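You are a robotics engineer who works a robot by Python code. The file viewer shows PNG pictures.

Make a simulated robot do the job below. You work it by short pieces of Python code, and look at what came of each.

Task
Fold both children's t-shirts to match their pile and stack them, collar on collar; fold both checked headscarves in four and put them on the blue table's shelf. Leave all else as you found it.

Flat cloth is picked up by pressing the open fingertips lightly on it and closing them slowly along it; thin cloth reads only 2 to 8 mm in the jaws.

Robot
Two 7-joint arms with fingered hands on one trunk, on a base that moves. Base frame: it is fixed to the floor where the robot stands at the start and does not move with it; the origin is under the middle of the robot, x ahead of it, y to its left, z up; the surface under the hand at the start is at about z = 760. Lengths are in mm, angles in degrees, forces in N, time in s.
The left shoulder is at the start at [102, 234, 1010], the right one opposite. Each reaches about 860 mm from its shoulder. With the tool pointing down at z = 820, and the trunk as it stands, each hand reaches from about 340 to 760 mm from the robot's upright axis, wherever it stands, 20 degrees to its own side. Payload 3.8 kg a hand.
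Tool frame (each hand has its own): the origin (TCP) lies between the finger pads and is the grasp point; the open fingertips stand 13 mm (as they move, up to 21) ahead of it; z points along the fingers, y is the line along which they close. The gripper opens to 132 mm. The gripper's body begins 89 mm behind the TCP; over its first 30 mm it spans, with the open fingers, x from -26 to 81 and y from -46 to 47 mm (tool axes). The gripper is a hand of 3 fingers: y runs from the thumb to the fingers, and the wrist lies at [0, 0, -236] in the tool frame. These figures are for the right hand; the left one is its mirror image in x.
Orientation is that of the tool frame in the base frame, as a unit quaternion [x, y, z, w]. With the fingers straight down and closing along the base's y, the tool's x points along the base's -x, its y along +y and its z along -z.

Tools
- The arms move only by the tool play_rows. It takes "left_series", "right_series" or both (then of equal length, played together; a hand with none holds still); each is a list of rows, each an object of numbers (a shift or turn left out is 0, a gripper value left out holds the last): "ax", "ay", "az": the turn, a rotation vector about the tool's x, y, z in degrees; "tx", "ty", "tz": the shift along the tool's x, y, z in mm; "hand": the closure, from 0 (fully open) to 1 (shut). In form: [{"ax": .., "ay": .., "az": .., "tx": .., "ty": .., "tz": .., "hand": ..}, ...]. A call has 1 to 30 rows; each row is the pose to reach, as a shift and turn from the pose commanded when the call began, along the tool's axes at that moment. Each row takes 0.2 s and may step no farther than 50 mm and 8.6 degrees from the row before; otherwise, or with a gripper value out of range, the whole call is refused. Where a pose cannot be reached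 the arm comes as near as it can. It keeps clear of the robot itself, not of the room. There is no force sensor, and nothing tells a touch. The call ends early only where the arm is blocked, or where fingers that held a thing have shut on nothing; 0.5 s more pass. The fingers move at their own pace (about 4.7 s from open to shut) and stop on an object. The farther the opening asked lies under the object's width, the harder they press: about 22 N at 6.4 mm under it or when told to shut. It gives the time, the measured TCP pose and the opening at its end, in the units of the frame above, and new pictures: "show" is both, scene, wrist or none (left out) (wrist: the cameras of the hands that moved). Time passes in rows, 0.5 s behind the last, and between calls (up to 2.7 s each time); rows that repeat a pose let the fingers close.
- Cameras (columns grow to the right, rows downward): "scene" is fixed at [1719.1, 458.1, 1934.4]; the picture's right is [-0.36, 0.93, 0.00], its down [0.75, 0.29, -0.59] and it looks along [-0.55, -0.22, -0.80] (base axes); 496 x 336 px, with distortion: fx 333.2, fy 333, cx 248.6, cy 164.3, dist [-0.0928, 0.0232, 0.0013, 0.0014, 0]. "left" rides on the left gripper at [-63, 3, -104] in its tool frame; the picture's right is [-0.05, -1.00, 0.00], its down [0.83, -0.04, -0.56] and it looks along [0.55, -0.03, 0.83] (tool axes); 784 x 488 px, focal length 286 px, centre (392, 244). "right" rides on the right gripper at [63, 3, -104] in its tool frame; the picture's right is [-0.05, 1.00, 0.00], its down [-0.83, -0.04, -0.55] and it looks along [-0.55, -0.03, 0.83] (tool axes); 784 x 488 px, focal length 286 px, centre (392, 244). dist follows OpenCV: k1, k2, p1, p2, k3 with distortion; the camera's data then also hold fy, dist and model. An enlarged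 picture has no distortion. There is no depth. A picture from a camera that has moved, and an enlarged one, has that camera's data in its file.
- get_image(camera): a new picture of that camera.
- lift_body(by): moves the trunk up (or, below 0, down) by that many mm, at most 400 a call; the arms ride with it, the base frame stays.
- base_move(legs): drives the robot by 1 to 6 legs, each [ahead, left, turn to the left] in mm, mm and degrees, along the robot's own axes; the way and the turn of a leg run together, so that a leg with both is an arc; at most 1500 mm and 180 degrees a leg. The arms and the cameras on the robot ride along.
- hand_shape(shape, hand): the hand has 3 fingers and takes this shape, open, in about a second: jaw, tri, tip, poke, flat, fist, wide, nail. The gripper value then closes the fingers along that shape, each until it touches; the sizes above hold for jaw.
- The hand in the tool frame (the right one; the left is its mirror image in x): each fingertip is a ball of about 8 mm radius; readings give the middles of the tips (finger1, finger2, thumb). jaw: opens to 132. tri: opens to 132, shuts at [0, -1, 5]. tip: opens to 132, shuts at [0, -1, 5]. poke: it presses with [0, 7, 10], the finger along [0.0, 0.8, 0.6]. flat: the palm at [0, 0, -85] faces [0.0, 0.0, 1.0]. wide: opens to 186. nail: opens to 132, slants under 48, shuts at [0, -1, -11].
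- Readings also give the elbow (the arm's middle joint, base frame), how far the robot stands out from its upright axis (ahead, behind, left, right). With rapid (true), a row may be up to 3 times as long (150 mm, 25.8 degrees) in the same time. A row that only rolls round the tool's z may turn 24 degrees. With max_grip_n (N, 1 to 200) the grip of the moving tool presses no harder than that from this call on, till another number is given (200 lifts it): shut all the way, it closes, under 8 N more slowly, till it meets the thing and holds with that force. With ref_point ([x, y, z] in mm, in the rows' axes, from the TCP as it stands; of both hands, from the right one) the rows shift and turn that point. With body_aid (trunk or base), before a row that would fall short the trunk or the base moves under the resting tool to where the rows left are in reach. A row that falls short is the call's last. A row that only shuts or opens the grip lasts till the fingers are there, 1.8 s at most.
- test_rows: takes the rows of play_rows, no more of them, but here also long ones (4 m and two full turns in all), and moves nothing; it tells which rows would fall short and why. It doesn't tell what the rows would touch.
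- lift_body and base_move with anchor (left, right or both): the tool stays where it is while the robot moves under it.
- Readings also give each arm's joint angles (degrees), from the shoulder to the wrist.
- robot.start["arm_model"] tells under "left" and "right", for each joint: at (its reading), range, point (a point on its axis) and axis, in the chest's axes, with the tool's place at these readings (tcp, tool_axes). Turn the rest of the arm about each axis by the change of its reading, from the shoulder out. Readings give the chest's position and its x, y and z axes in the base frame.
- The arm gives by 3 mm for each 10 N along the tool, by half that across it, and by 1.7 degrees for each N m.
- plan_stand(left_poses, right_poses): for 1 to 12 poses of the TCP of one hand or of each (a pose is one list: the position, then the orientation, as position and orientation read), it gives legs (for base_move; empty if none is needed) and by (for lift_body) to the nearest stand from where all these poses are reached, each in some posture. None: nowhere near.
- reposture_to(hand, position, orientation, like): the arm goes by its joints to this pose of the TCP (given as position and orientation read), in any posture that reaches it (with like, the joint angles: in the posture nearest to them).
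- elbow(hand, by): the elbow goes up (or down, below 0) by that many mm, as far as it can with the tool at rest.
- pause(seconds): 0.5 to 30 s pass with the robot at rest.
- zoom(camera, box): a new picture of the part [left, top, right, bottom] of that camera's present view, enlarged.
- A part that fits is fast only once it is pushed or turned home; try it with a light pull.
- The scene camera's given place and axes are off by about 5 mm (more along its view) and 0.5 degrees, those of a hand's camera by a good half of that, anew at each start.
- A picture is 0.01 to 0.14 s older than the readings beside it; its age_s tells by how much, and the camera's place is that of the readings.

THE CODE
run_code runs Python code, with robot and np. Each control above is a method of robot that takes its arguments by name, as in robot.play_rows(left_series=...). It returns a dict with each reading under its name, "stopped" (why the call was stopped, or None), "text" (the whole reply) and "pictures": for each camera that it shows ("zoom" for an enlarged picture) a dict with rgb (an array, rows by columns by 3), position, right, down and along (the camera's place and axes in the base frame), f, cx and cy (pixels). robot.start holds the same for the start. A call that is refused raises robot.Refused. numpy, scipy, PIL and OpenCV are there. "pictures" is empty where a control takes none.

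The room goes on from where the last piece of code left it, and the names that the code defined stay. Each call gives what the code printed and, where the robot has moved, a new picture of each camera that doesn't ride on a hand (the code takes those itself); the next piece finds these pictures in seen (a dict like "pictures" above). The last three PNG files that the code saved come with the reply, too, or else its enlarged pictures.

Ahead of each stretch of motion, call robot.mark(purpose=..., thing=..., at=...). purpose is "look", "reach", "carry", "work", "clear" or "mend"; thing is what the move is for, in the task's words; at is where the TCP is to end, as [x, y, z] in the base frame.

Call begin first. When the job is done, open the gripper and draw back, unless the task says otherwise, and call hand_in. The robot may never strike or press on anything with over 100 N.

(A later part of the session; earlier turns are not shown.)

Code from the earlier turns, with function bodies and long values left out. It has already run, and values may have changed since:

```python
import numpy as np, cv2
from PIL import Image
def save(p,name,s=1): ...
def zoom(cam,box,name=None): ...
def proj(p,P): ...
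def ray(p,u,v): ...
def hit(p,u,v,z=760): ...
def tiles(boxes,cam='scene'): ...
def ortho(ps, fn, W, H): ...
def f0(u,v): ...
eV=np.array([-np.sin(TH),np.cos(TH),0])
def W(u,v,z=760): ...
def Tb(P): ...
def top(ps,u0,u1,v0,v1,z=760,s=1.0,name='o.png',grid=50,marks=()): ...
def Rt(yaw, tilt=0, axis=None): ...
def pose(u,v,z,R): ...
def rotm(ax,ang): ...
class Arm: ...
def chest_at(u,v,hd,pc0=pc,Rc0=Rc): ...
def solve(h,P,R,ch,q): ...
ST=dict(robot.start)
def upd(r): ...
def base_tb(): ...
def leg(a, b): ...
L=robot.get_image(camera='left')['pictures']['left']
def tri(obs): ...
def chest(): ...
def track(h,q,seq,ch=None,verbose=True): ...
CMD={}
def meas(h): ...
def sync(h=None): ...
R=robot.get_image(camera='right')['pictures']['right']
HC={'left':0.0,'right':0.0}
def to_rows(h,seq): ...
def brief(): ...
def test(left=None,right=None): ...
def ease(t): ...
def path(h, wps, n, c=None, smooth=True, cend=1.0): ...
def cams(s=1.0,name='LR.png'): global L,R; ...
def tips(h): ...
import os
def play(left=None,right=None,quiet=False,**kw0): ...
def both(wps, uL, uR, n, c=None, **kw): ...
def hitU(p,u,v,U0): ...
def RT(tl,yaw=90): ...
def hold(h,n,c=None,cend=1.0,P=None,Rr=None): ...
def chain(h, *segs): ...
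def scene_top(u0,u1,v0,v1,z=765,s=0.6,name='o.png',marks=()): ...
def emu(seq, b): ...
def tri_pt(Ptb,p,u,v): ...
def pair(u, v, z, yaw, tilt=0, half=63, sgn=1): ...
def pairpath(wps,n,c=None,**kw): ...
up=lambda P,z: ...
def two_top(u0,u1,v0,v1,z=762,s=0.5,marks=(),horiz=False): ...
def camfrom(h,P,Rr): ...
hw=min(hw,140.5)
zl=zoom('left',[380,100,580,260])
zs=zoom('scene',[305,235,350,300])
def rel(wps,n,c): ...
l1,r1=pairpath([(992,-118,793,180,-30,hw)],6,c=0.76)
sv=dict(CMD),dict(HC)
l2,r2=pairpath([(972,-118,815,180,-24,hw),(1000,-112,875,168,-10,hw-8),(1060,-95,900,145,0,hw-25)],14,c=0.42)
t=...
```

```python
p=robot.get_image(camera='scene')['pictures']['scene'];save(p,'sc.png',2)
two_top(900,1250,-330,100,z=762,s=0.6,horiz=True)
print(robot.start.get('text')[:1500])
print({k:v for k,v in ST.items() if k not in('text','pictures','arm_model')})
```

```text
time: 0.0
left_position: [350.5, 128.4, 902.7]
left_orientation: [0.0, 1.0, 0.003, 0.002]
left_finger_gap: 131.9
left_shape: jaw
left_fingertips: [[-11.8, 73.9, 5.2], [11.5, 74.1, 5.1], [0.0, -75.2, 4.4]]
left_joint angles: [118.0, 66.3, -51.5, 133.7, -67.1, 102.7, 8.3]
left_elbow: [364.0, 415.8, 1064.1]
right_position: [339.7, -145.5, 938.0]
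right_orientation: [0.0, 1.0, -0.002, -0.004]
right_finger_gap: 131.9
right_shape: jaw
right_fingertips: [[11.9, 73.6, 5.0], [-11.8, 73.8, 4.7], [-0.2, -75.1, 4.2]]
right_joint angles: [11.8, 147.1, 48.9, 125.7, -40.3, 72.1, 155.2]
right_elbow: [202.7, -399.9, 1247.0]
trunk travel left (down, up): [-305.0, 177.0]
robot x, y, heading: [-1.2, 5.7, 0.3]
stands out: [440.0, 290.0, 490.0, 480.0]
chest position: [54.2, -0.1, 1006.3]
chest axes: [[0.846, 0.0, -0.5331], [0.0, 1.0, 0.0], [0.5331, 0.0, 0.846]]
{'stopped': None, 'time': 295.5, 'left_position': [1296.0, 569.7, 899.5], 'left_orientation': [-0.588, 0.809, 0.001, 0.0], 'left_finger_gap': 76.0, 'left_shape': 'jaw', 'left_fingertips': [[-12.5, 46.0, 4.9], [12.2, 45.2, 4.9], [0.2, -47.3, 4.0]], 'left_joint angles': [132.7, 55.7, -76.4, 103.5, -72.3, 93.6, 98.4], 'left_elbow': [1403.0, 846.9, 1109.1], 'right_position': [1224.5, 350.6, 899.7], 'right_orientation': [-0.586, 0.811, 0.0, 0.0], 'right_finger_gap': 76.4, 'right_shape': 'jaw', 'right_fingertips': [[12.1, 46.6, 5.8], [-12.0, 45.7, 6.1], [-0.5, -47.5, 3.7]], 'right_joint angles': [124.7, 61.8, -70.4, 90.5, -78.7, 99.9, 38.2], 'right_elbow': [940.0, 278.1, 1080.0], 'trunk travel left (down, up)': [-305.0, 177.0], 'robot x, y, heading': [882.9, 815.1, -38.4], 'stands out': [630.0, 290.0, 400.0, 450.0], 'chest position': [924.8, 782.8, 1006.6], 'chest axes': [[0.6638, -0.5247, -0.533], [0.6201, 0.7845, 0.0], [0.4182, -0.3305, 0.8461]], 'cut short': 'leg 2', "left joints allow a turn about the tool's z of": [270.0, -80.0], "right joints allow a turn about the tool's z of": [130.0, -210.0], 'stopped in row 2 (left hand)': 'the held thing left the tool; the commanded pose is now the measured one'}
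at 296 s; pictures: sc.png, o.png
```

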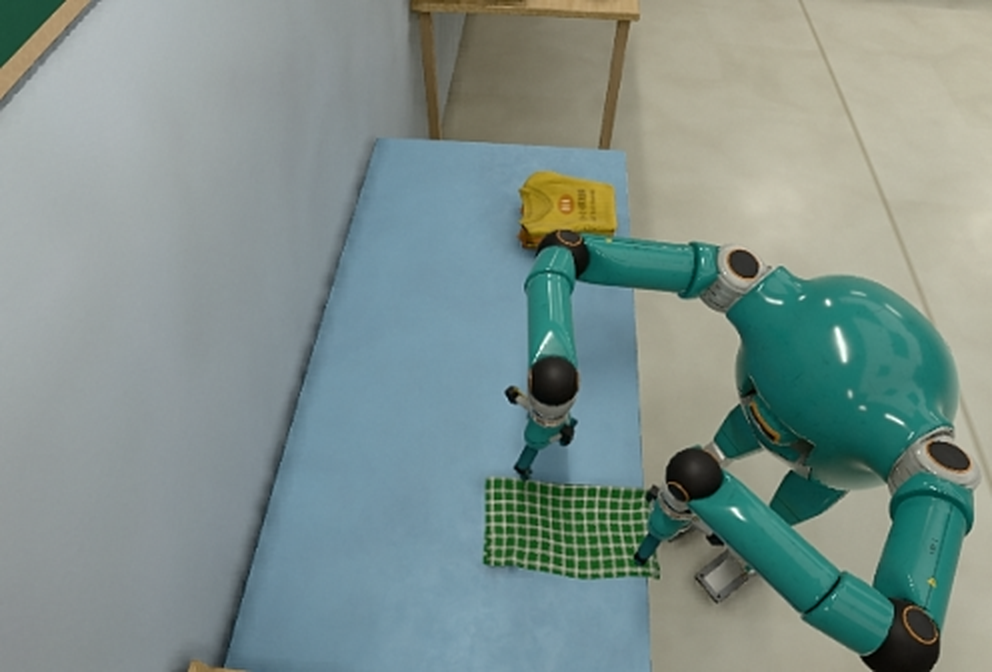

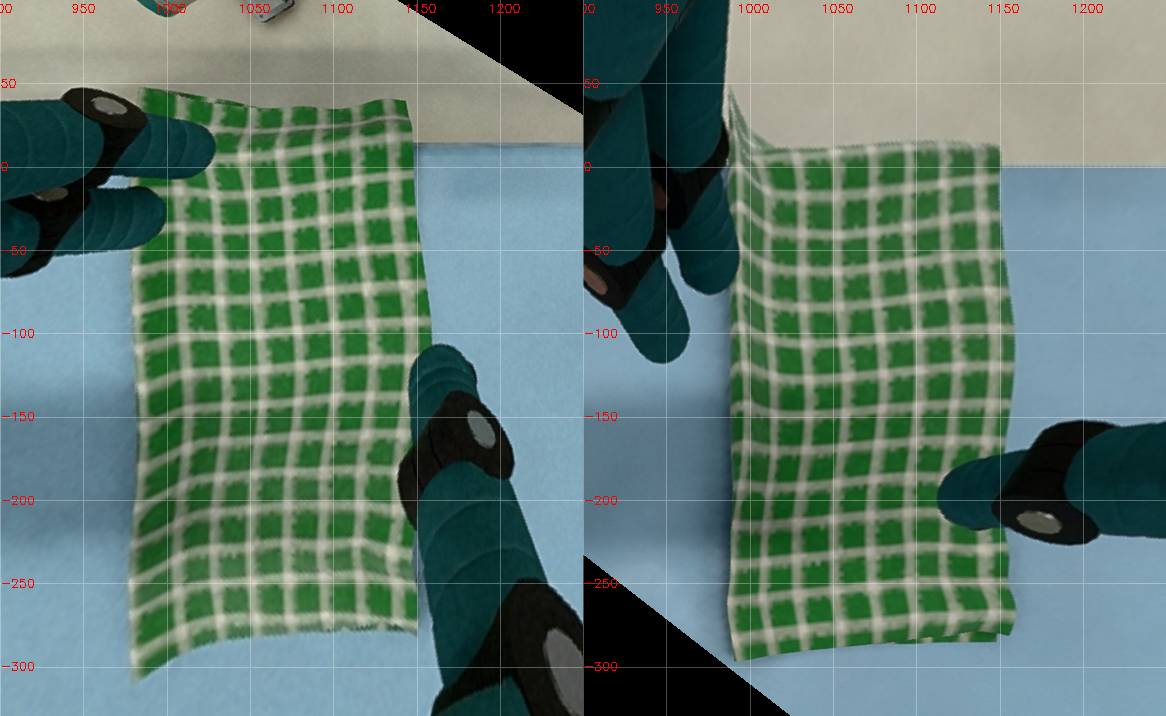

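```python
psc=robot.get_image(camera='scene')['pictures']['scene']
for uv in [(495,335),(495,250),(495,160),(450,335),(400,335),(495,0)]:
    print(uv,Tb(hit(psc,*uv,z=0)).round())
for uv in [(783,487),(600,487),(400,487),(783,300),(783,150),(500,400)]:
    d=ray(R,*uv)
    print('R',uv,Tb(hit(R,*uv,z=0)).round() if d[2]<0 else 'up')
for uv in [(0,0),(0,200),(0,300),(200,0),(400,0)]:
    d=ray(L,*uv)
    print('L',uv,Tb(hit(L,*uv,z=0)).round() if d[2]<0 else 'up')
top([psc],300,2200,0,1800,z=0,s=3,name='a.png',grid=200)
top([R],300,2200,0,1800,z=0,s=3,name='b.png',grid=200)
top([L],300,2200,0,1800,z=0,s=3,name='c.png',grid=200)
save(np.hstack([np.array(Image.open(n)) for n in('a.png','b.png','c.png')]),'o.png')
for n in('a.png','b.png','c.png'): os.remove(n)
```

```text
(495, 335) [1125. 1095.    0.]
(495, 250) [ 621. 1263.    0.]
(495, 160) [-118. 1526.    0.]
(450, 335) [1136.  838.    0.]
(400, 335) [1149.  560.    0.]
(495, 0) [-2754.  2544.     0.]
R (783, 487) [ 109. 4857.    0.]
R (600, 487) [1512. 3766.    0.]
R (400, 487) [3045. 2574.    0.]
R (783, 300) [  70. 1709.   -0.]
R (783, 150) [ 59. 809.   0.]
R (500, 400) [1563. 1706.    0.]
L (0, 0) [322. 711.   0.]
L (0, 200) [-368.  446.    0.]
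L (0, 300) [-991.  207.    0.]
L (200, 0) [781. 428.   0.]
L (400, 0) [1239.  144.    0.]
at 296 s; pictures: o.png
```

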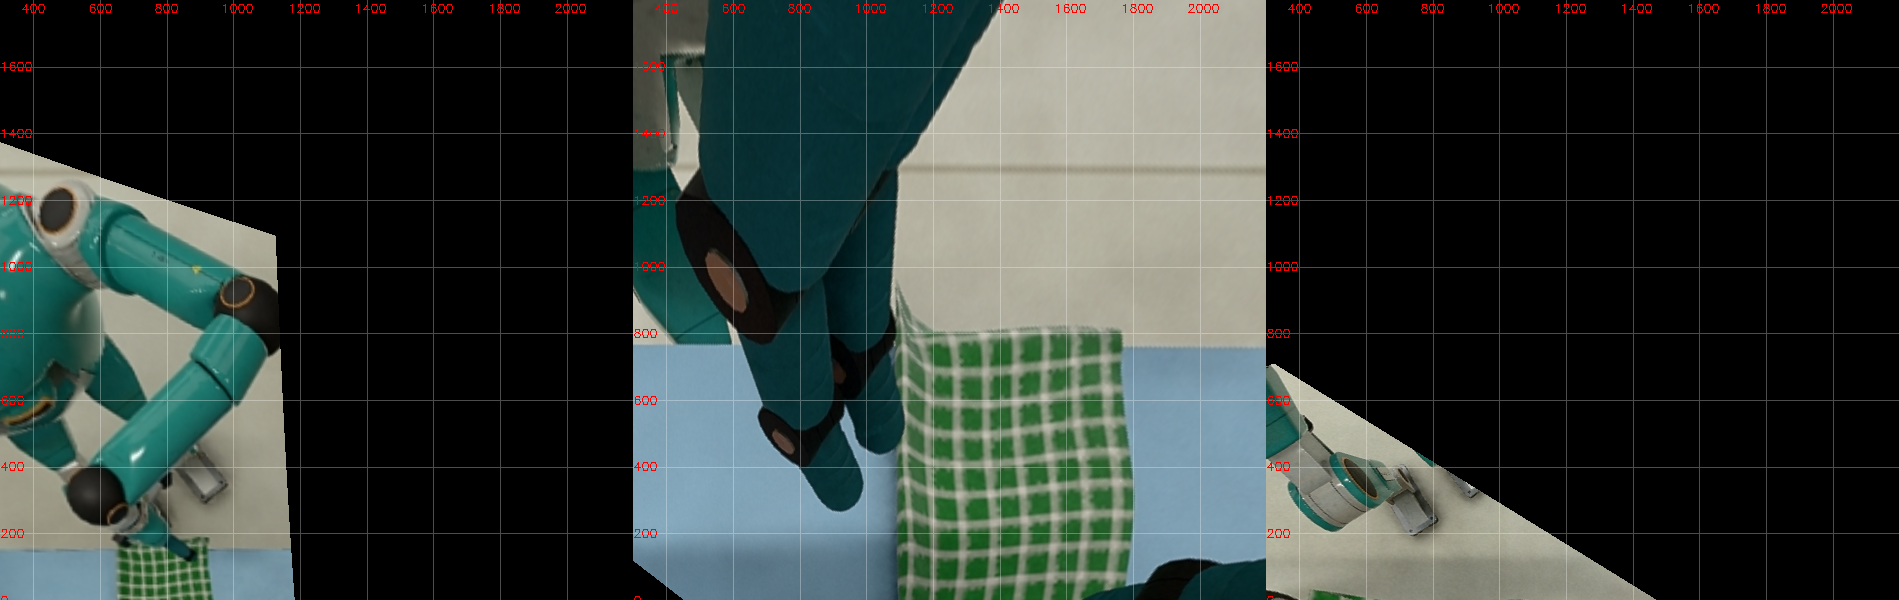

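```python
robot.mark(purpose='reach',thing='green checked headscarf (overhanging end)',at=W(1126,22,750).tolist())
r=upd(robot.base_move(legs=[leg(base_tb(),(1068,660,-90))]));sync()
print(r['stopped'],{k:v for k,v in r.items() if k not in robot.start and 'allow' not in k})
brief();cams(1.3)
```

```text
None {}
left uvz [1134.3  182.1  899.3] err [0. 0. 0.] ang 0.0 gap 76.0 tips [[-12.5, 46.0, 4.9], [12.2, 45.2, 4.9], [0.2, -47.3, 4.0]] q [133, 56, -76, 104, -72, 94, 98]
right uvz [918.3 102.6 900. ] err [0. 0. 0.] ang 0.0 gap 76.4 tips [[12.1, 46.6, 5.8], [-12.0, 45.7, 6.1], [-0.5, -47.5, 3.7]] q [125, 62, -70, 91, -79, 100, 38]
t 299.3 base [1068.5  661.   -89.9] chest z 1006.6
at 299 s; pictures: scene, LR.png
```

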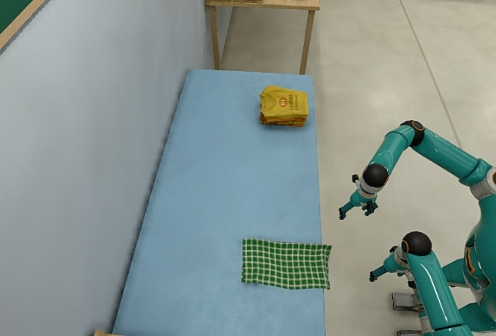

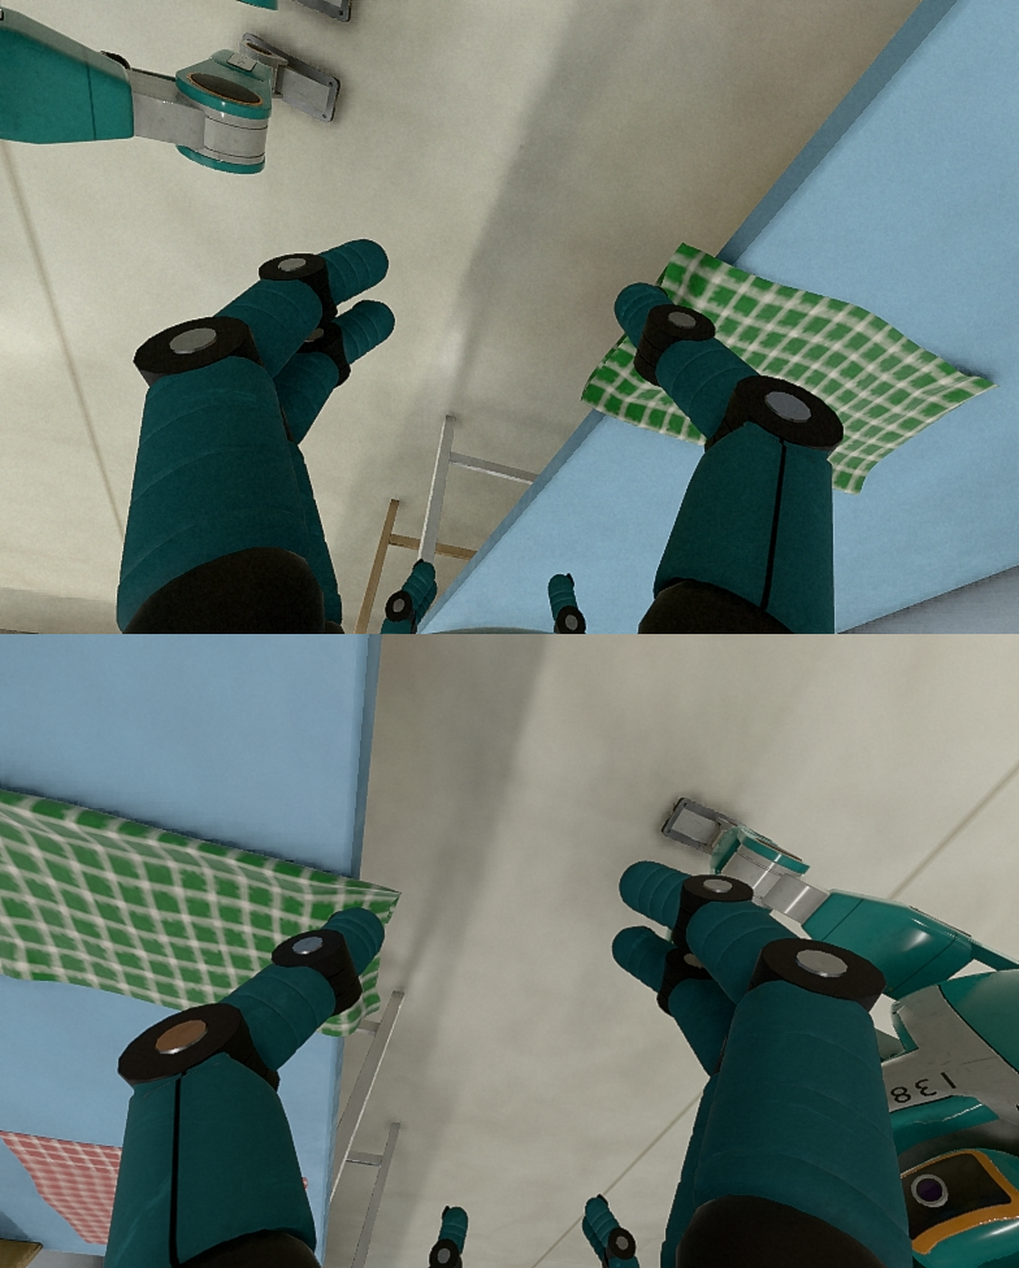

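```python
def pp(u,v,z,tl,half=58,yaw=90): return pair(u,v,z,yaw,tl,half)
w=[pp(1060,125,850,-30,70,97),pp(1068,100,785,-65,60),pp(1068,75,745,-88,58)]
lp=path('left',[x[0] for x in w],15,c=0.42);rp=path('right',[x[1] for x in w],15,c=0.42)
r=test(lp,rp)
print([ (Tb(a[0]).round(),Tb(b[0]).round()) for a,b in zip(lp,rp)])
```

```text
every row is in reach
left fingertips at the last pose, as now bent (base frame): [[1287.0, 642.0, 699.0], [1264.0, 635.0, 699.0], [1276.0, 636.0, 792.0]]
right fingertips at the last pose, as now bent (base frame): [[1152.0, 601.0, 699.0], [1175.0, 608.0, 699.0], [1164.0, 603.0, 792.0]]
[(array([1134.,  176.,  894.]), array([929., 106., 895.])), (array([1133.,  168.,  888.]), array([943., 109., 888.])), (array([1132.,  159.,  880.]), array([957., 113., 880.])), (array([1131.,  150.,  870.]), array([972., 116., 870.])), (array([1130.,  141.,  859.]), array([984., 117., 859.])), (array([1129.,  132.,  847.]), array([992., 116., 847.])), (array([1129.,  124.,  834.]), array([997., 113., 834.])), (array([1129.,  117.,  820.]), array([1001.,  110.,  820.])), (array([1128.,  111.,  806.]), array([1004.,  106.,  806.])), (array([1128.,  104.,  792.]), array([1007.,  102.,  792.])), (array([1128.,   97.,  780.]), array([1009.,   98.,  780.])), (array([1127.,   90.,  769.]), array([1010.,   92.,  769.])), (array([1127.,   84.,  759.]), array([1010.,   86.,  759.])), (array([1126.,   79.,  751.]), array([1010.,   80.,  751.])), (array([1126.,   75.,  745.]), array([1010.,   75.,  745.]))]
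at 299 s; pictures: scene
```

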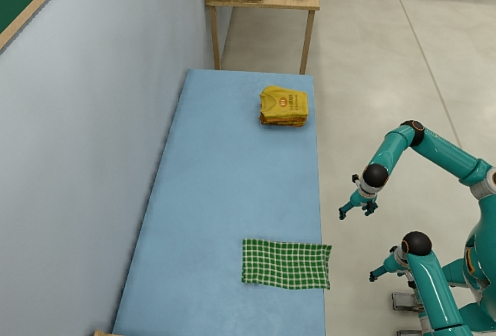

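```python
play(lp,rp);cams(1.3)
```

```text
left uvz [1126.2   75.5  745.5] err [0.2 0.5 0.5] ang 0.1 gap 76.0 tips [[-12.5, 46.0, 4.9], [12.2, 45.2, 4.9], [0.2, -47.3, 4.0]] q [132, 15, -144, 111, -164, 106, 163]
right uvz [1010.2   75.3  744.9] err [ 0.2  0.3 -0.1] ang 0.2 gap 76.4 tips [[12.1, 46.6, 5.8], [-12.0, 45.7, 6.1], [-0.5, -47.5, 3.7]] q [132, 16, -145, 111, -164, 106, 164]
t 303.1 base [1068.8  661.2  -89.9] chest z 1006.1
at 303 s; pictures: scene, LR.png
```

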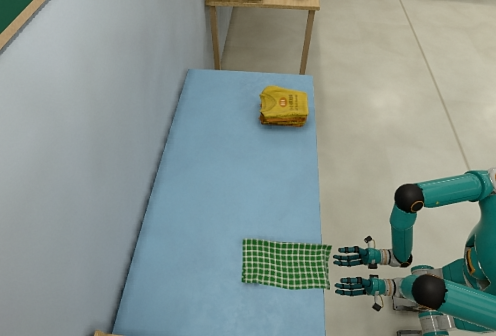

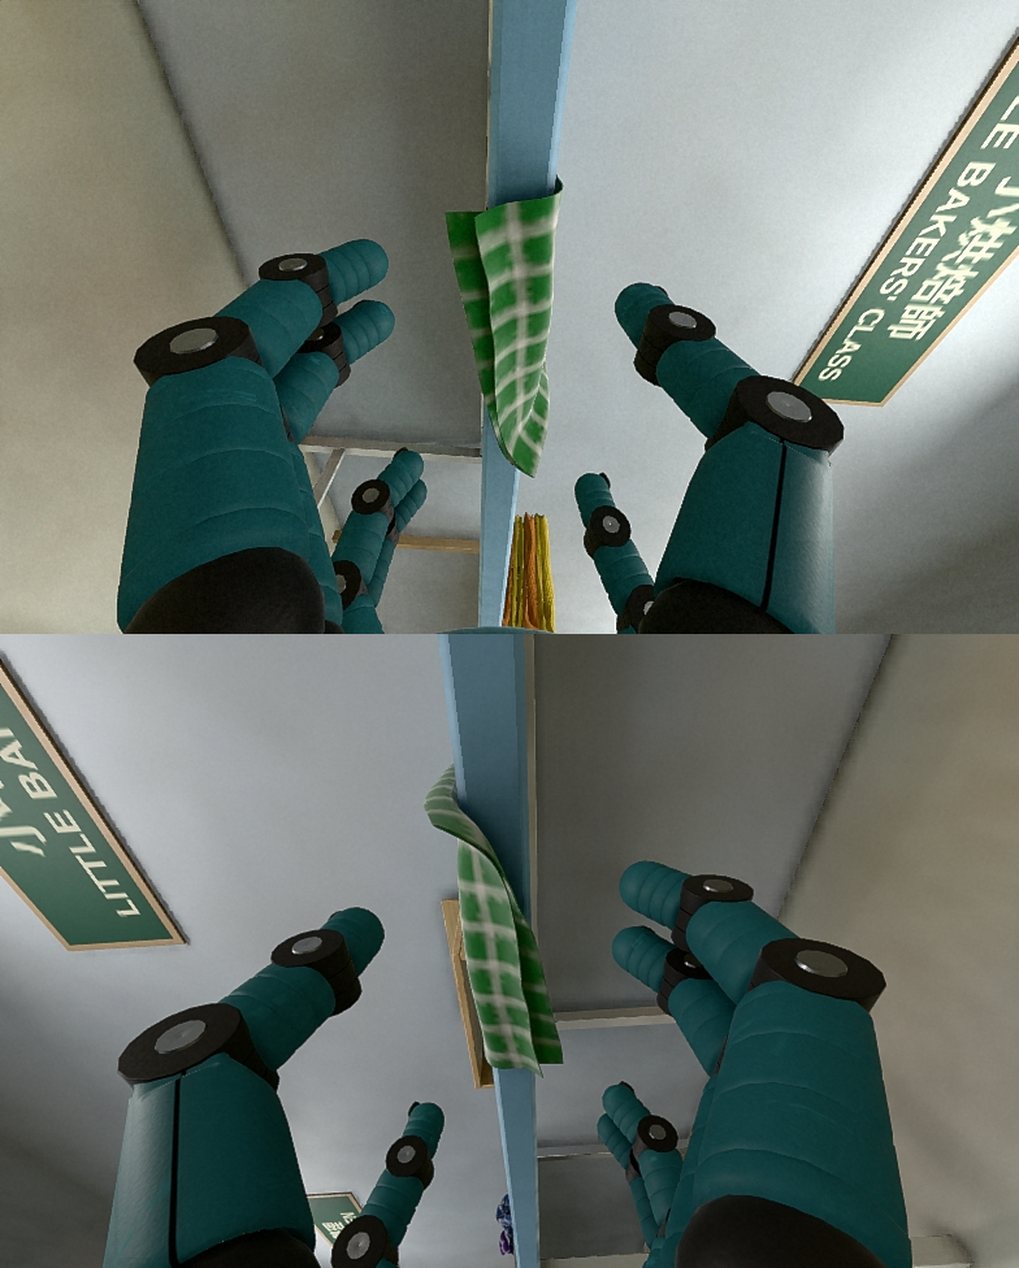

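```python
def T2(l,r,s=1.3):
    X=tri([(L,l[0]/s,l[1]/s),(R,r[0]/s,(r[1]-488*s)/s)]);
    res=[]
    for p,(u,v) in((L,(l[0]/s,l[1]/s)),(R,(r[0]/s,(r[1]-488*s)/s))):
        d=ray(p,u,v);d/=np.linalg.norm(d);e=X-p['position'];res.append(round(float(np.linalg.norm(e-d*(d@e))),1))
    return Tb(X).round(1),res
print('lower',T2((446,212),(562,1063)))
print('upper',T2((476,214),(541,1075)))
print('fold',T2((533,476),(428,815)))
zl=zoom('left',[300,110,520,390],'zl.png');zr=zoom('right',[290,80,510,360],'zr.png')
print(Tb(L['position']),Tb(R['position']))
```

```text
lower (array([1137.2,   24.2,  716.1]), [0.4, 0.4])
upper (array([1139.3,   30.7,  729.8]), [0.2, 0.2])
fold (array([978.6,  40.7, 768.5]), [1.7, 1.7])
[1188.87550729  179.32771167  746.        ] [946.70828054 178.79452329 743.7       ]
at 303 s; pictures: zl.png, zr.png
```

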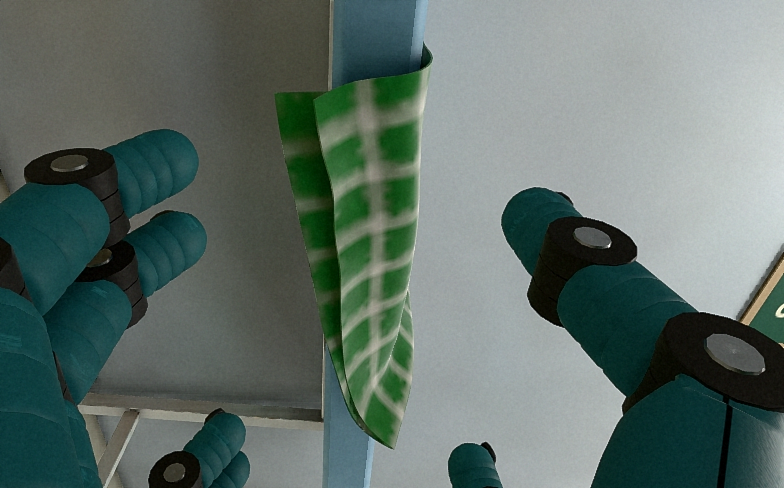

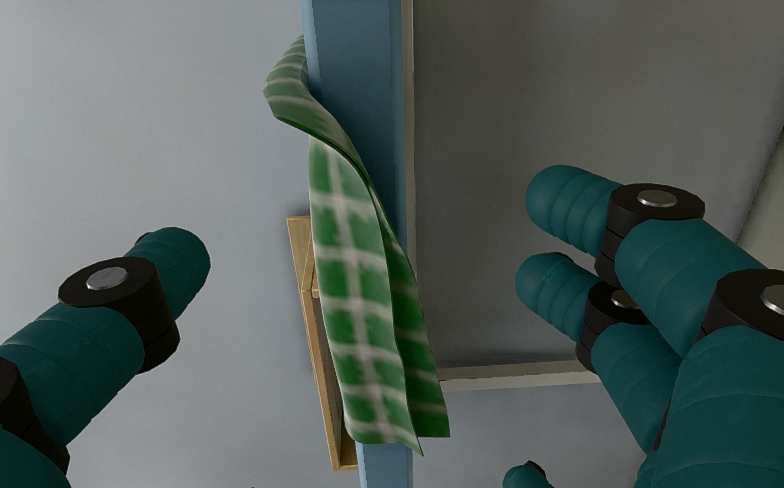

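```python
robot.mark(purpose='reach',thing='green checked headscarf (overhanging end)',at=W(1122,32,763).tolist())
def closeseq(u,s0,s1,n,v0=16.5,v1=32,z0=745,z1=763,c0=0.42,half=58):
    lp=[];rp=[]
    for s in np.linspace(s0,s1,n+1)[1:]:
        a,b=pp(u,v0+(v1-v0)*s**1.6,z0+(z1-z0)*s,-88,half);c=c0+(1-c0)*s
        lp.append((a[0],a[1],c));rp.append((b[0],b[1],c))
    return lp,rp
a,b=pp(1064,16.5,745,-88)
lp=path('left',[a],7,c=0.42);rp=path('right',[b],7,c=0.42)
l2,r2=closeseq(1064,0,0.6,9)
play(lp+l2,rp+r2);cams(1.3)
```

```text
NOTE None {'right hand out of reach, approached as far as the arm can': 'row 7 (row 7: joint 3, 5 at its end (1 is at the shoulder); short by 7.0 mm and 1.0 degrees)'}
left uvz [1123.    17.   745.3] err [  1.   -6.3 -10.5] ang 0.1 gap 76.0 tips [[-12.5, 46.0, 4.9], [12.2, 45.2, 4.9], [0.2, -47.3, 4.0]] q [133, 16, -146, 101, -164, 95, 162]
right uvz [1008.1   23.3  745.5] err [  2.1  -0.1 -10.3] ang 0.5 gap 76.4 tips [[12.1, 46.6, 5.8], [-12.0, 45.7, 6.1], [-0.5, -47.5, 3.7]] q [133, 17, -147, 103, -164, 96, 163]
t 305.0 base [1068.8  661.2  -89.9] chest z 1006.3
at 305 s; pictures: scene, LR.png
```

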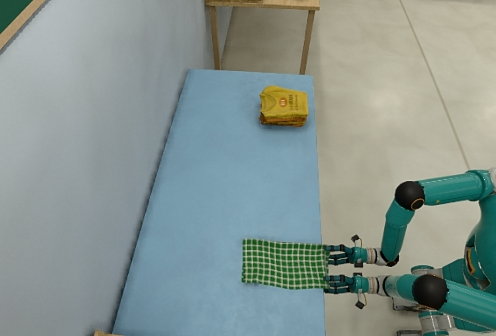

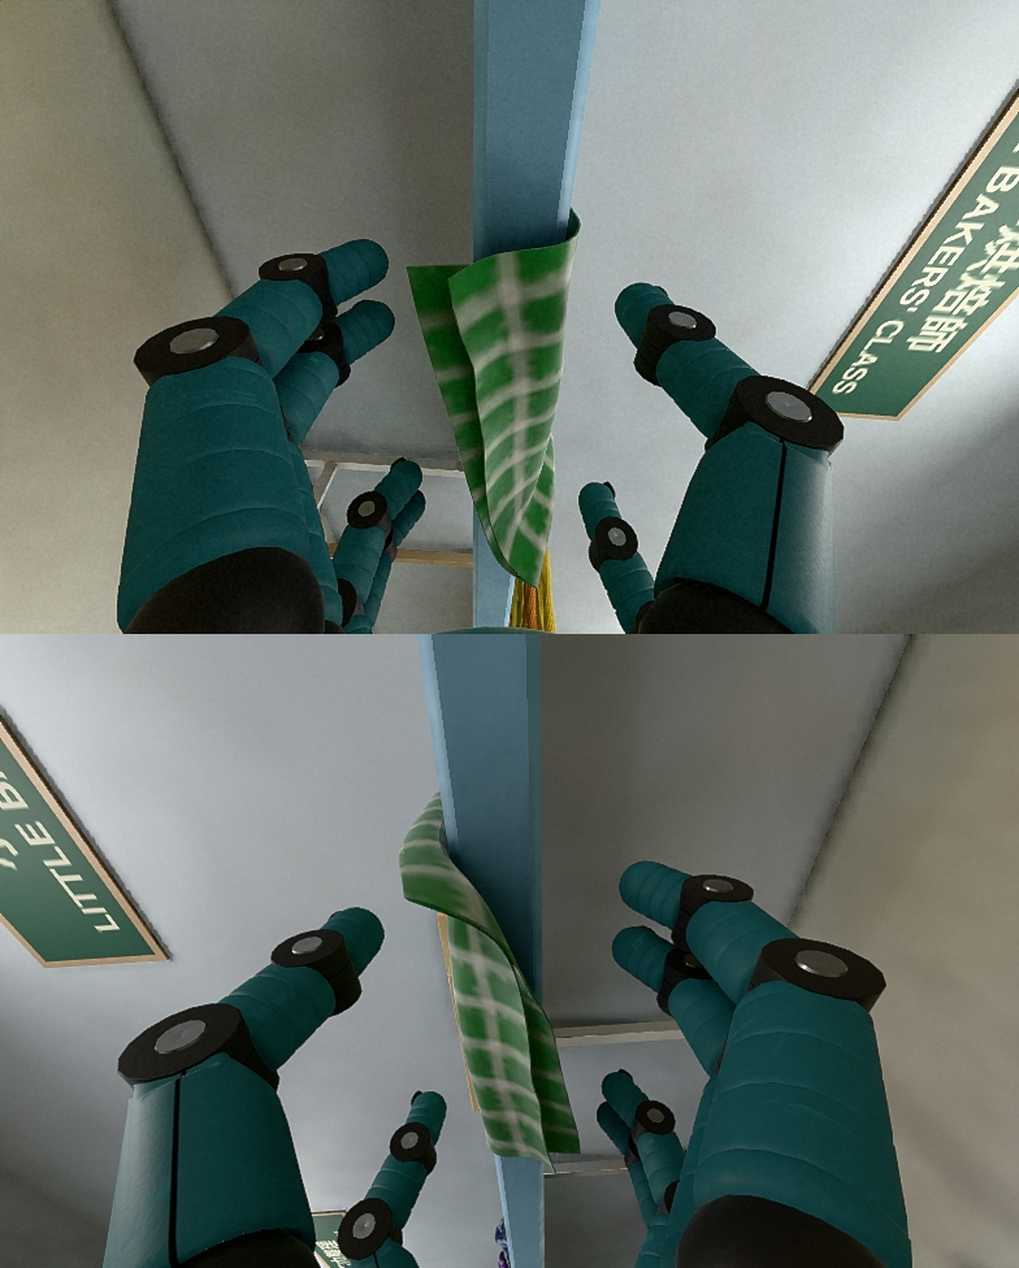

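```python
HC['left']=HC['right']=0.42;sync()
r=robot.test_rows(left_series=[{'tx':0}],right_series=[{'tx':0}]);print(r['text'])
print([ (meas(h)[0]+meas(h)[1]@np.array(ST[h+'_fingertips'][0])).round() for h in('left','right')])
print(robot.start['arm_model']['right'])
print('lower',T2((407,267),(580,1152)))
print('upper',T2((450,277),(553,1172)))
def closeseq2(s0,s1,n,uL=1122.5,uR=1007,vL=17,vR=23.3,v1=32,z0=745.4,z1=763,c0=0.42,t0=-88,t1=-84):
    lp=[];rp=[]
    for s in np.linspace(s0,s1,n+1)[1:]:
        Rr=RT(t0+(t1-t0)*s**2);c=c0+(1-c0)*s;z=z0+(z1-z0)*s
        lp.append((W(uL,vL+(v1-vL)*s**1.6,z),Rr,c));rp.append((W(uR,vR+(v1-vR)*s,z),Rr,c))
    return lp,rp
lp,rp=closeseq2(0,1,15)
r=test(lp,rp)
```

```text
every row is in reach
left fingertips at the last pose, as now bent (base frame): [[1300.0, 585.0, 699.0], [1277.0, 578.0, 699.0], [1289.0, 579.0, 792.0]]
right fingertips at the last pose, as now bent (base frame): [[1166.0, 551.0, 699.0], [1189.0, 557.0, 699.0], [1178.0, 552.0, 792.0]]
[array([1301.,  585.,  699.]), array([1165.,  551.,  699.])]
{'at': [11.76, 147.06, 48.88, 125.66, -40.3, 72.07, 155.19], 'range': [[-66.0, 170.0], [-23.0, 147.0], [-147.0, 147.0], [2.0, 144.0], [-164.0, 164.0], [-115.0, 115.0], [-172.0, 172.0]], 'point': [[20.0, -173.9, 0.0], [24.2, -242.8, 0.4], [11.5, -295.8, 80.3], [-2.4, -399.6, 282.4], [51.5, -319.1, 306.2], [153.4, -144.6, 295.2], [182.3, -144.9, 248.4]], 'axis': [[0.0, -0.9553, 0.2955], [-0.979, -0.0602, -0.1947], [-0.1307, -0.5478, 0.8264], [-0.8404, 0.5034, 0.2008], [0.5035, 0.8623, -0.0543], [-0.7706, 0.4198, -0.4796], [0.5268, -0.0041, -0.85]], 'slides': [False, False, False, False, False, False, False], 'tcp': [277.9, -145.6, 94.3], 'tool_axes': [[-0.85, 0.0002, -0.5268], [0.0024, 1.0, -0.0034], [0.5268, -0.0041,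 -0.85]]}
lower (array([1137.1,   26.1,  715.5]), [0.5, 0.5])
upper (array([1139.1,   34.2,  729.8]), [0.1, 0.1])
every row is in reach
left fingertips at the last pose, as now bent (base frame): [[1294.0, 602.0, 717.0], [1271.0, 595.0, 717.0], [1285.0, 590.0, 809.0]]
right fingertips at the last pose, as now bent (base frame): [[1161.0, 562.0, 717.0], [1184.0, 568.0, 717.0], [1175.0, 558.0, 809.0]]
at 305 s; pictures: scene
```

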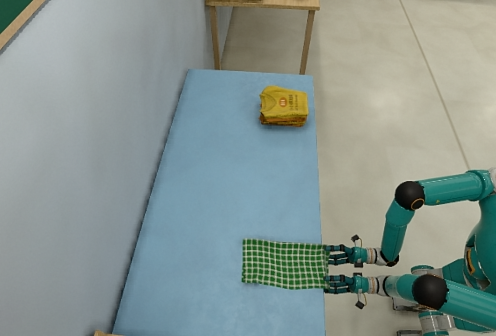

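```python
play(lp+[lp[-1]]*2,rp+[rp[-1]]*2);cams(1.3)
```

```text
left uvz [1122.3   31.9  763.4] err [-0.2 -0.1  0.4] ang 0.3 gap 0.0 tips [[-11.9, 6.5, 6.2], [12.2, 6.2, 5.8], [-0.2, -8.5, 5.3]] q [136, 20, -142, 108, -164, 94, 159]
right uvz [1006.9   32.   762.7] err [-0.1  0.  -0.3] ang 0.4 gap 0.0 tips [[11.7, 6.8, 6.1], [-12.4, 4.9, 6.6], [-0.1, -9.0, 5.0]] q [137, 21, -144, 109, -164, 94, 161]
t 308.9 base [1068.8  661.2  -89.9] chest z 1006.4
at 309 s; pictures: scene, LR.png
```

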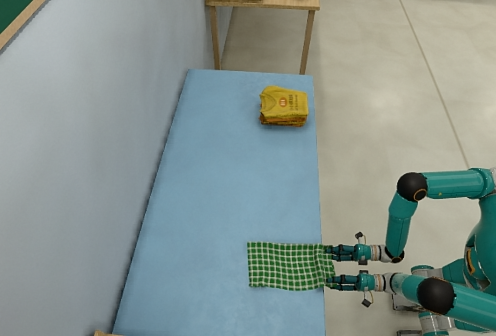

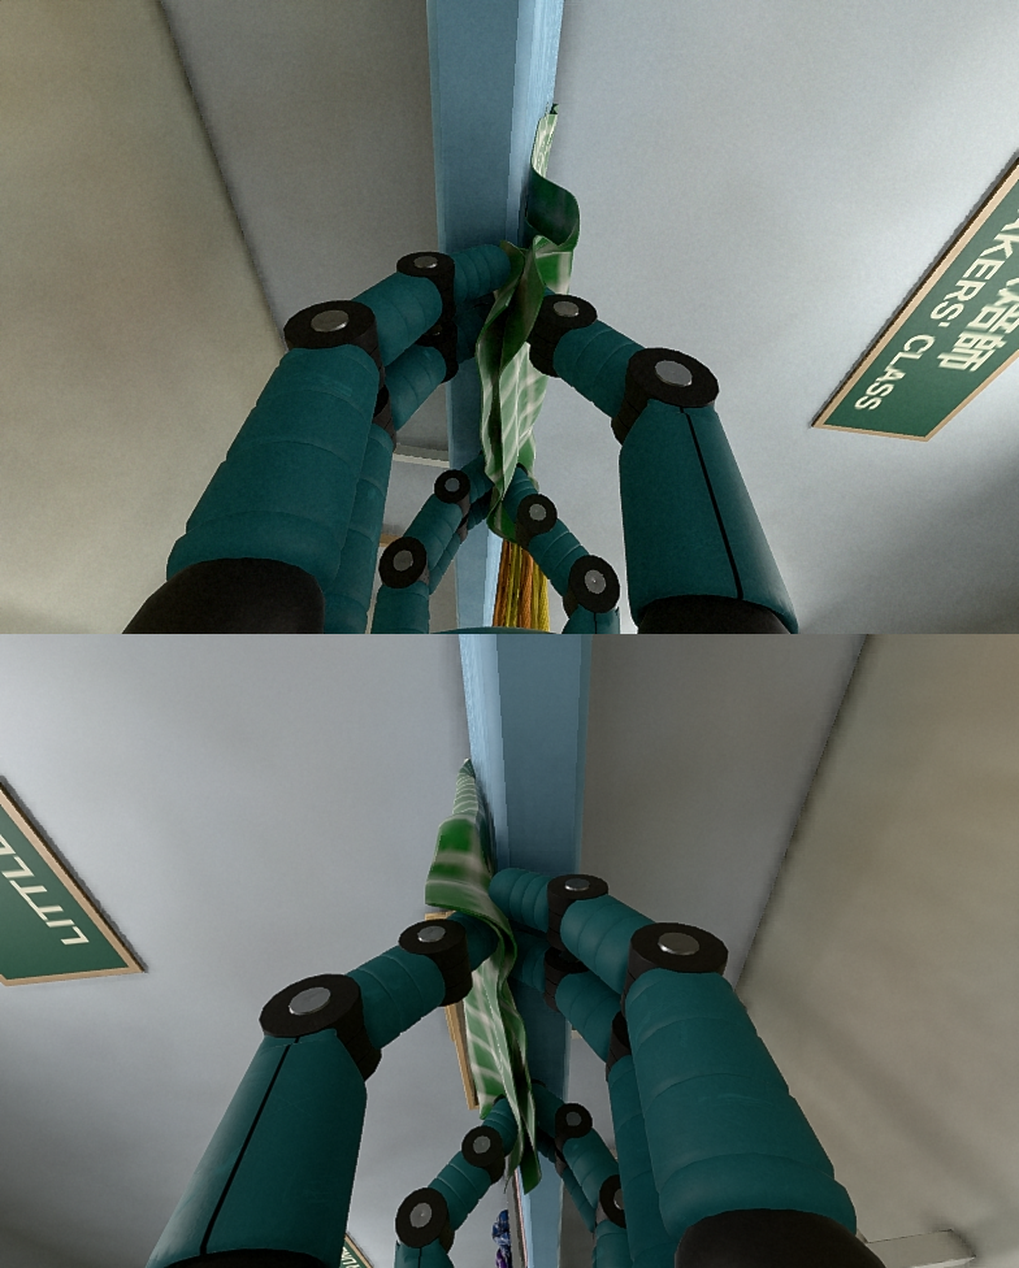

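```python
zoom('scene',[235,225,365,313],'zs.png');zoom('left',[300,60,520,430],'zl.png');zoom('right',[280,80,500,450],'zr.png')
```

```text
at 309 s; pictures: zs.png, zl.png, zr.png
```

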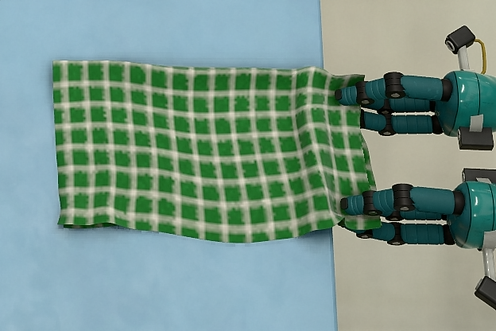

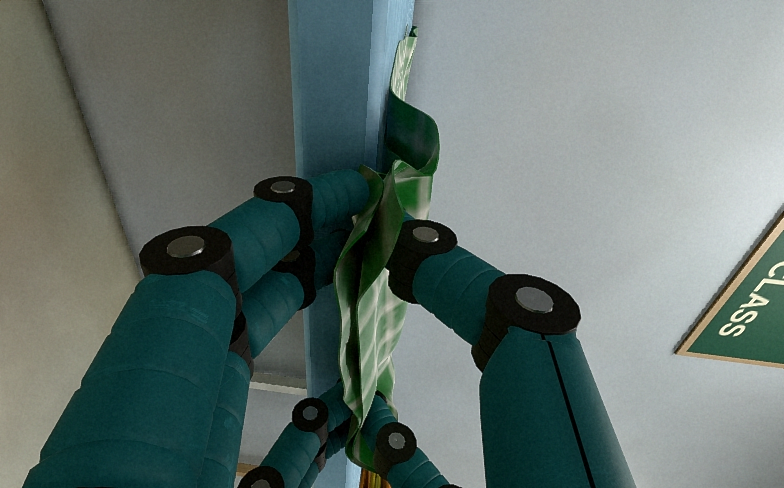

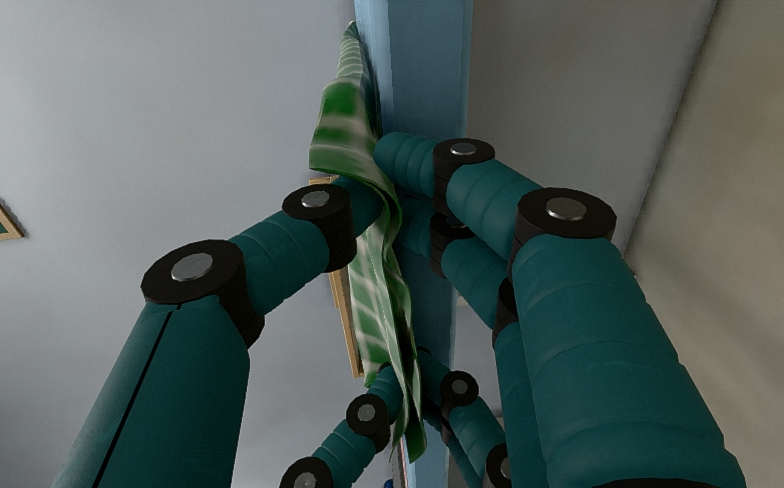

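```python
robot.mark(purpose='carry',thing='green checked headscarf',at=W(1122,20,1190).tolist())
w=[pp(1064.6,12,850,-72,57.7),pp(1064.6,0,1000,-56,57.7),pp(1064.6,20,1190,-45,57.7)]
lp=path('left',[x[0] for x in w],20);rp=path('right',[x[1] for x in w],20)
r=test(lp,rp)
if 'every row' in r['text']:
    play(lp,rp);cams(1.3)
```

```text
every row is in reach
left fingertips at the last pose, as now bent (base frame): [[1298.0, 591.0, 1182.0], [1275.0, 584.0, 1182.0], [1289.0, 579.0, 1191.0]]
right fingertips at the last pose, as now bent (base frame): [[1164.0, 552.0, 1183.0], [1188.0, 558.0, 1182.0], [1178.0, 547.0, 1191.0]]
left uvz [1121.5   21.  1190. ] err [-0.8  1.   0. ] ang 0.8 gap 0.0 tips [[-12.0, 5.8, 5.8], [12.2, 6.2, 5.8], [0.1, -6.9, 5.3]] q [157, 48, -77, 73, -97, 92, 57]
right uvz [1008.1   21.9 1189.7] err [ 1.2  1.9 -0.3] ang 0.1 gap 0.0 tips [[11.7, 4.8, 5.2], [-11.7, 4.6, 5.4], [-0.2, -6.2, 5.3]] q [158, 51, -78, 75, -97, 92, 58]
t 313.6 base [1068.8  661.2  -89.9] chest z 1006.5
at 314 s; pictures: scene, LR.png
```

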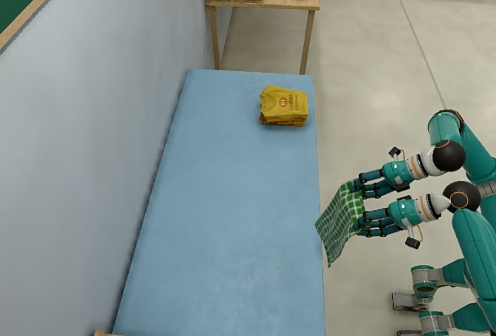

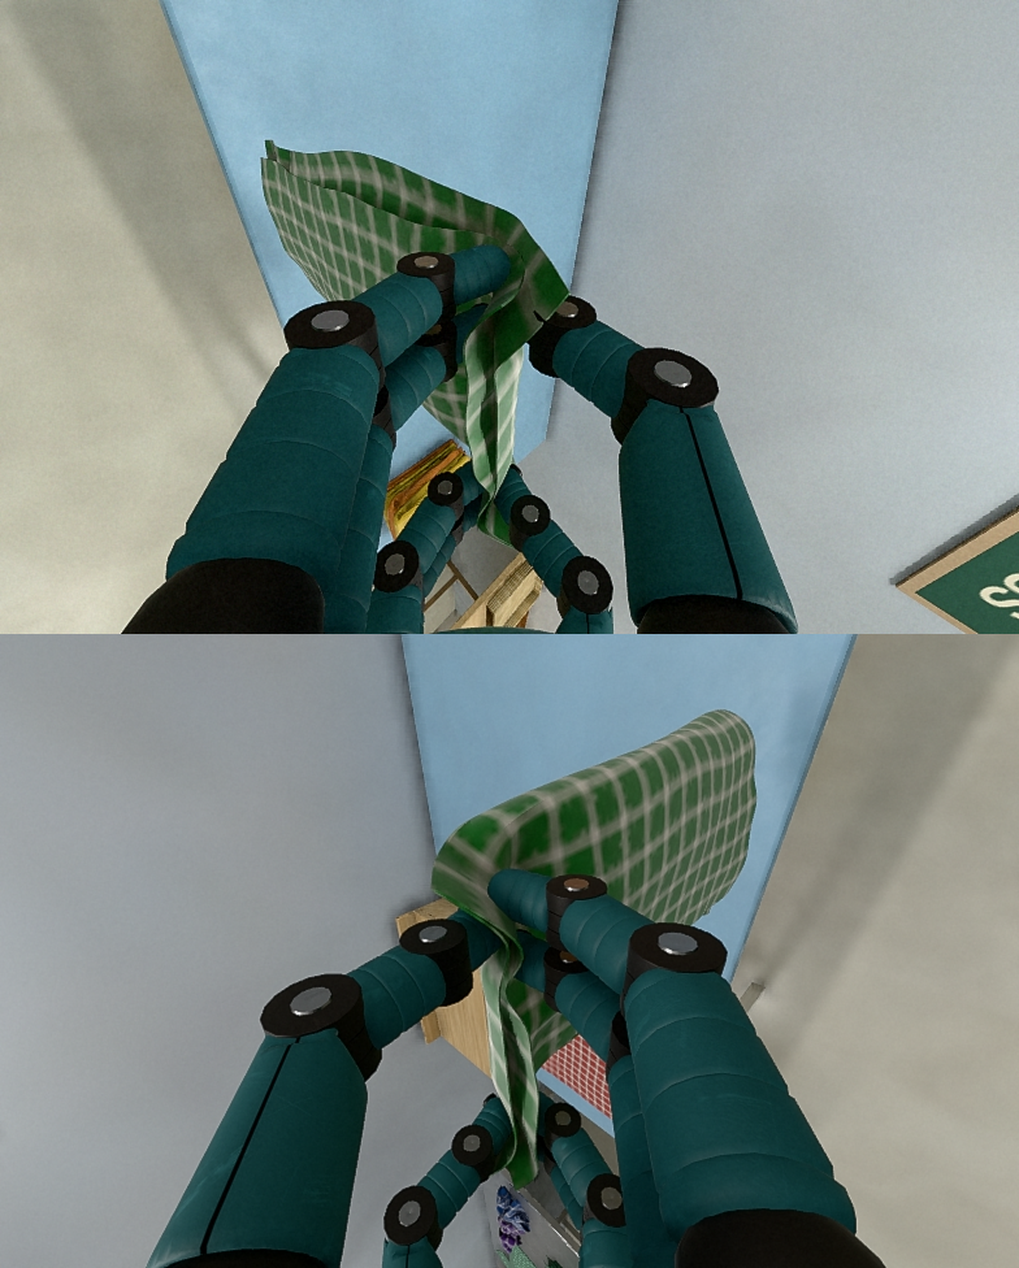

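```python
zs=zoom('scene',[280,170,430,272],'zs.png');zl=zoom('left',[170,80,450,254],'zl.png');zr=zoom('right',[320,40,600,214],'zr.png')
```

```text
at 314 s; pictures: zs.png, zl.png, zr.png
```

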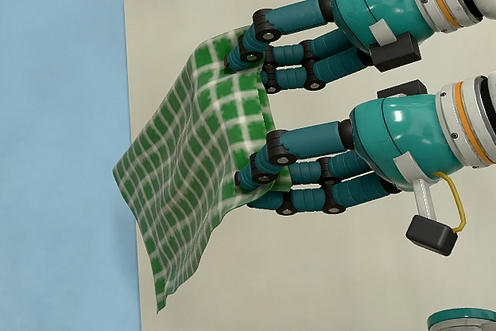

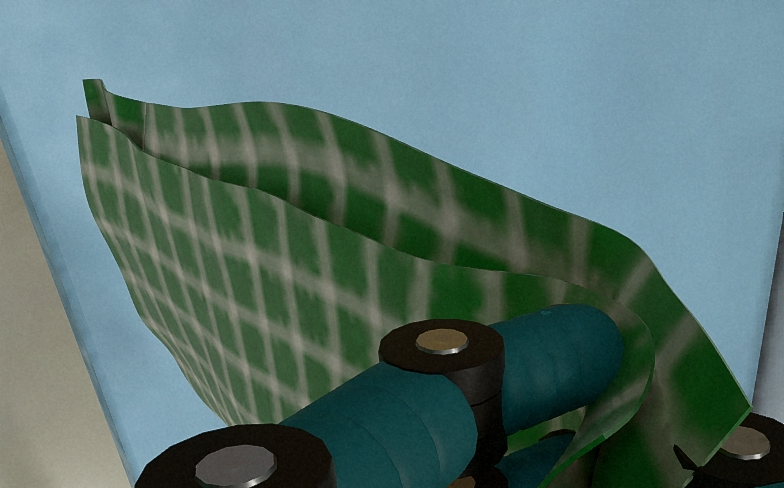

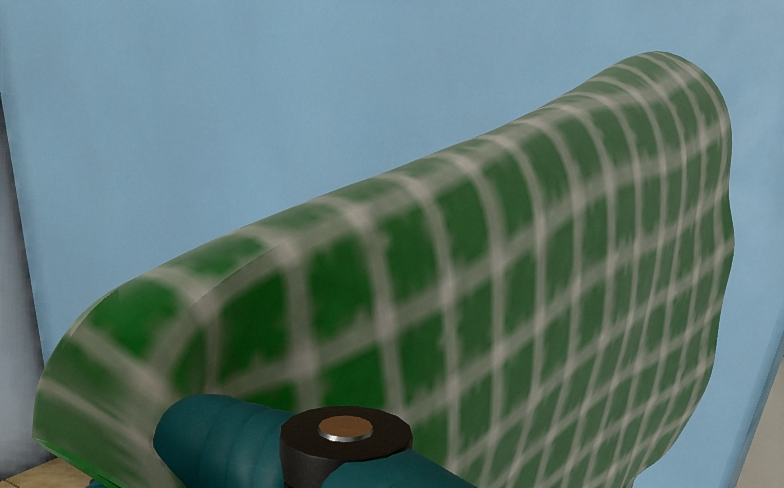

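```python
def TT(*obs):
    X=tri(list(obs));res=[]
    for p,u,v in obs:
        d=ray(p,u,v);d/=np.linalg.norm(d);e=X-p['position'];res.append(round(float(np.linalg.norm(e-d*(d@e))),1))
    return Tb(X).round(1),res
print('open upper',TT((zs,157,314),(zl,83,80)))
print('open lower',TT((zs,157,314),(zl,78,116)))
print('fold',TT((zs,111,172),(zr,660,52)),TT((zs,111,172),(zr,690,62)))
print('top open corner upper',TT((zs,236,190),(zl,752,408)))
print('top fold',TT((zs,255,25),(zr,33,438)))
```

```text
open upper (array([1.1189e+03, 6.0000e-01, 8.6890e+02]), [1.6, 1.6])
open lower (array([1106.8,    3.6,  848.5]), [3.2, 3.2])
fold (array([959. , -41.4, 867.2]), [0.6, 0.6]) (array([959.3, -36.3, 859.5]), [4.9, 4.9])
top open corner upper (array([1126.3,   -1.3, 1196.7]), [6.8, 6.8])
top fold (array([ 986. ,   21.4, 1212.3]), [3.3, 3.3])
at 314 s; pictures: none, as the robot has not moved
```

```python
robot.mark(purpose='carry',thing='green checked headscarf',at=W(1550,-385,1180).tolist())
lp,rp=pairpath([(1068.5,86,1180,90,-32,57.7)],6)
r=test(lp,rp)
if 'every row' in r['text']:
    play(lp,rp,quiet=True)
    r=upd(robot.base_move(legs=[leg(base_tb(),(1495,192,-90))]));sync()
    print(r['stopped'],{k:v for k,v in r.items() if k not in robot.start and 'allow' not in k})
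    brief();cams(1.3)
```

```text
every row is in reach
left fingertips at the last pose, as now bent (base frame): [[1282.0, 657.0, 1172.0], [1259.0, 650.0, 1172.0], [1274.0, 644.0, 1180.0]]
right fingertips at the last pose, as now bent (base frame): [[1149.0, 618.0, 1173.0], [1172.0, 624.0, 1172.0], [1163.0, 612.0, 1179.0]]
None {}
left uvz [1546.4 -377.5 1180.7] err [0. 0. 0.] ang 0.0 gap 0.0 tips [[-12.0, 5.8, 5.8], [12.2, 6.2, 5.8], [0.1, -6.9, 5.3]] q [159, 49, -74, 74, -86, 103, 60]
right uvz [1433.3 -377.1 1179.9] err [0. 0. 0.] ang 0.0 gap 0.0 tips [[11.7, 4.8, 5.2], [-11.7, 4.6, 5.4], [-0.2, -6.2, 5.3]] q [160, 50, -75, 75, -85, 103, 60]
t 320.7 base [1488.8  195.4  -89.9] chest z 1006.6
at 322 s; pictures: scene, LR.png
```

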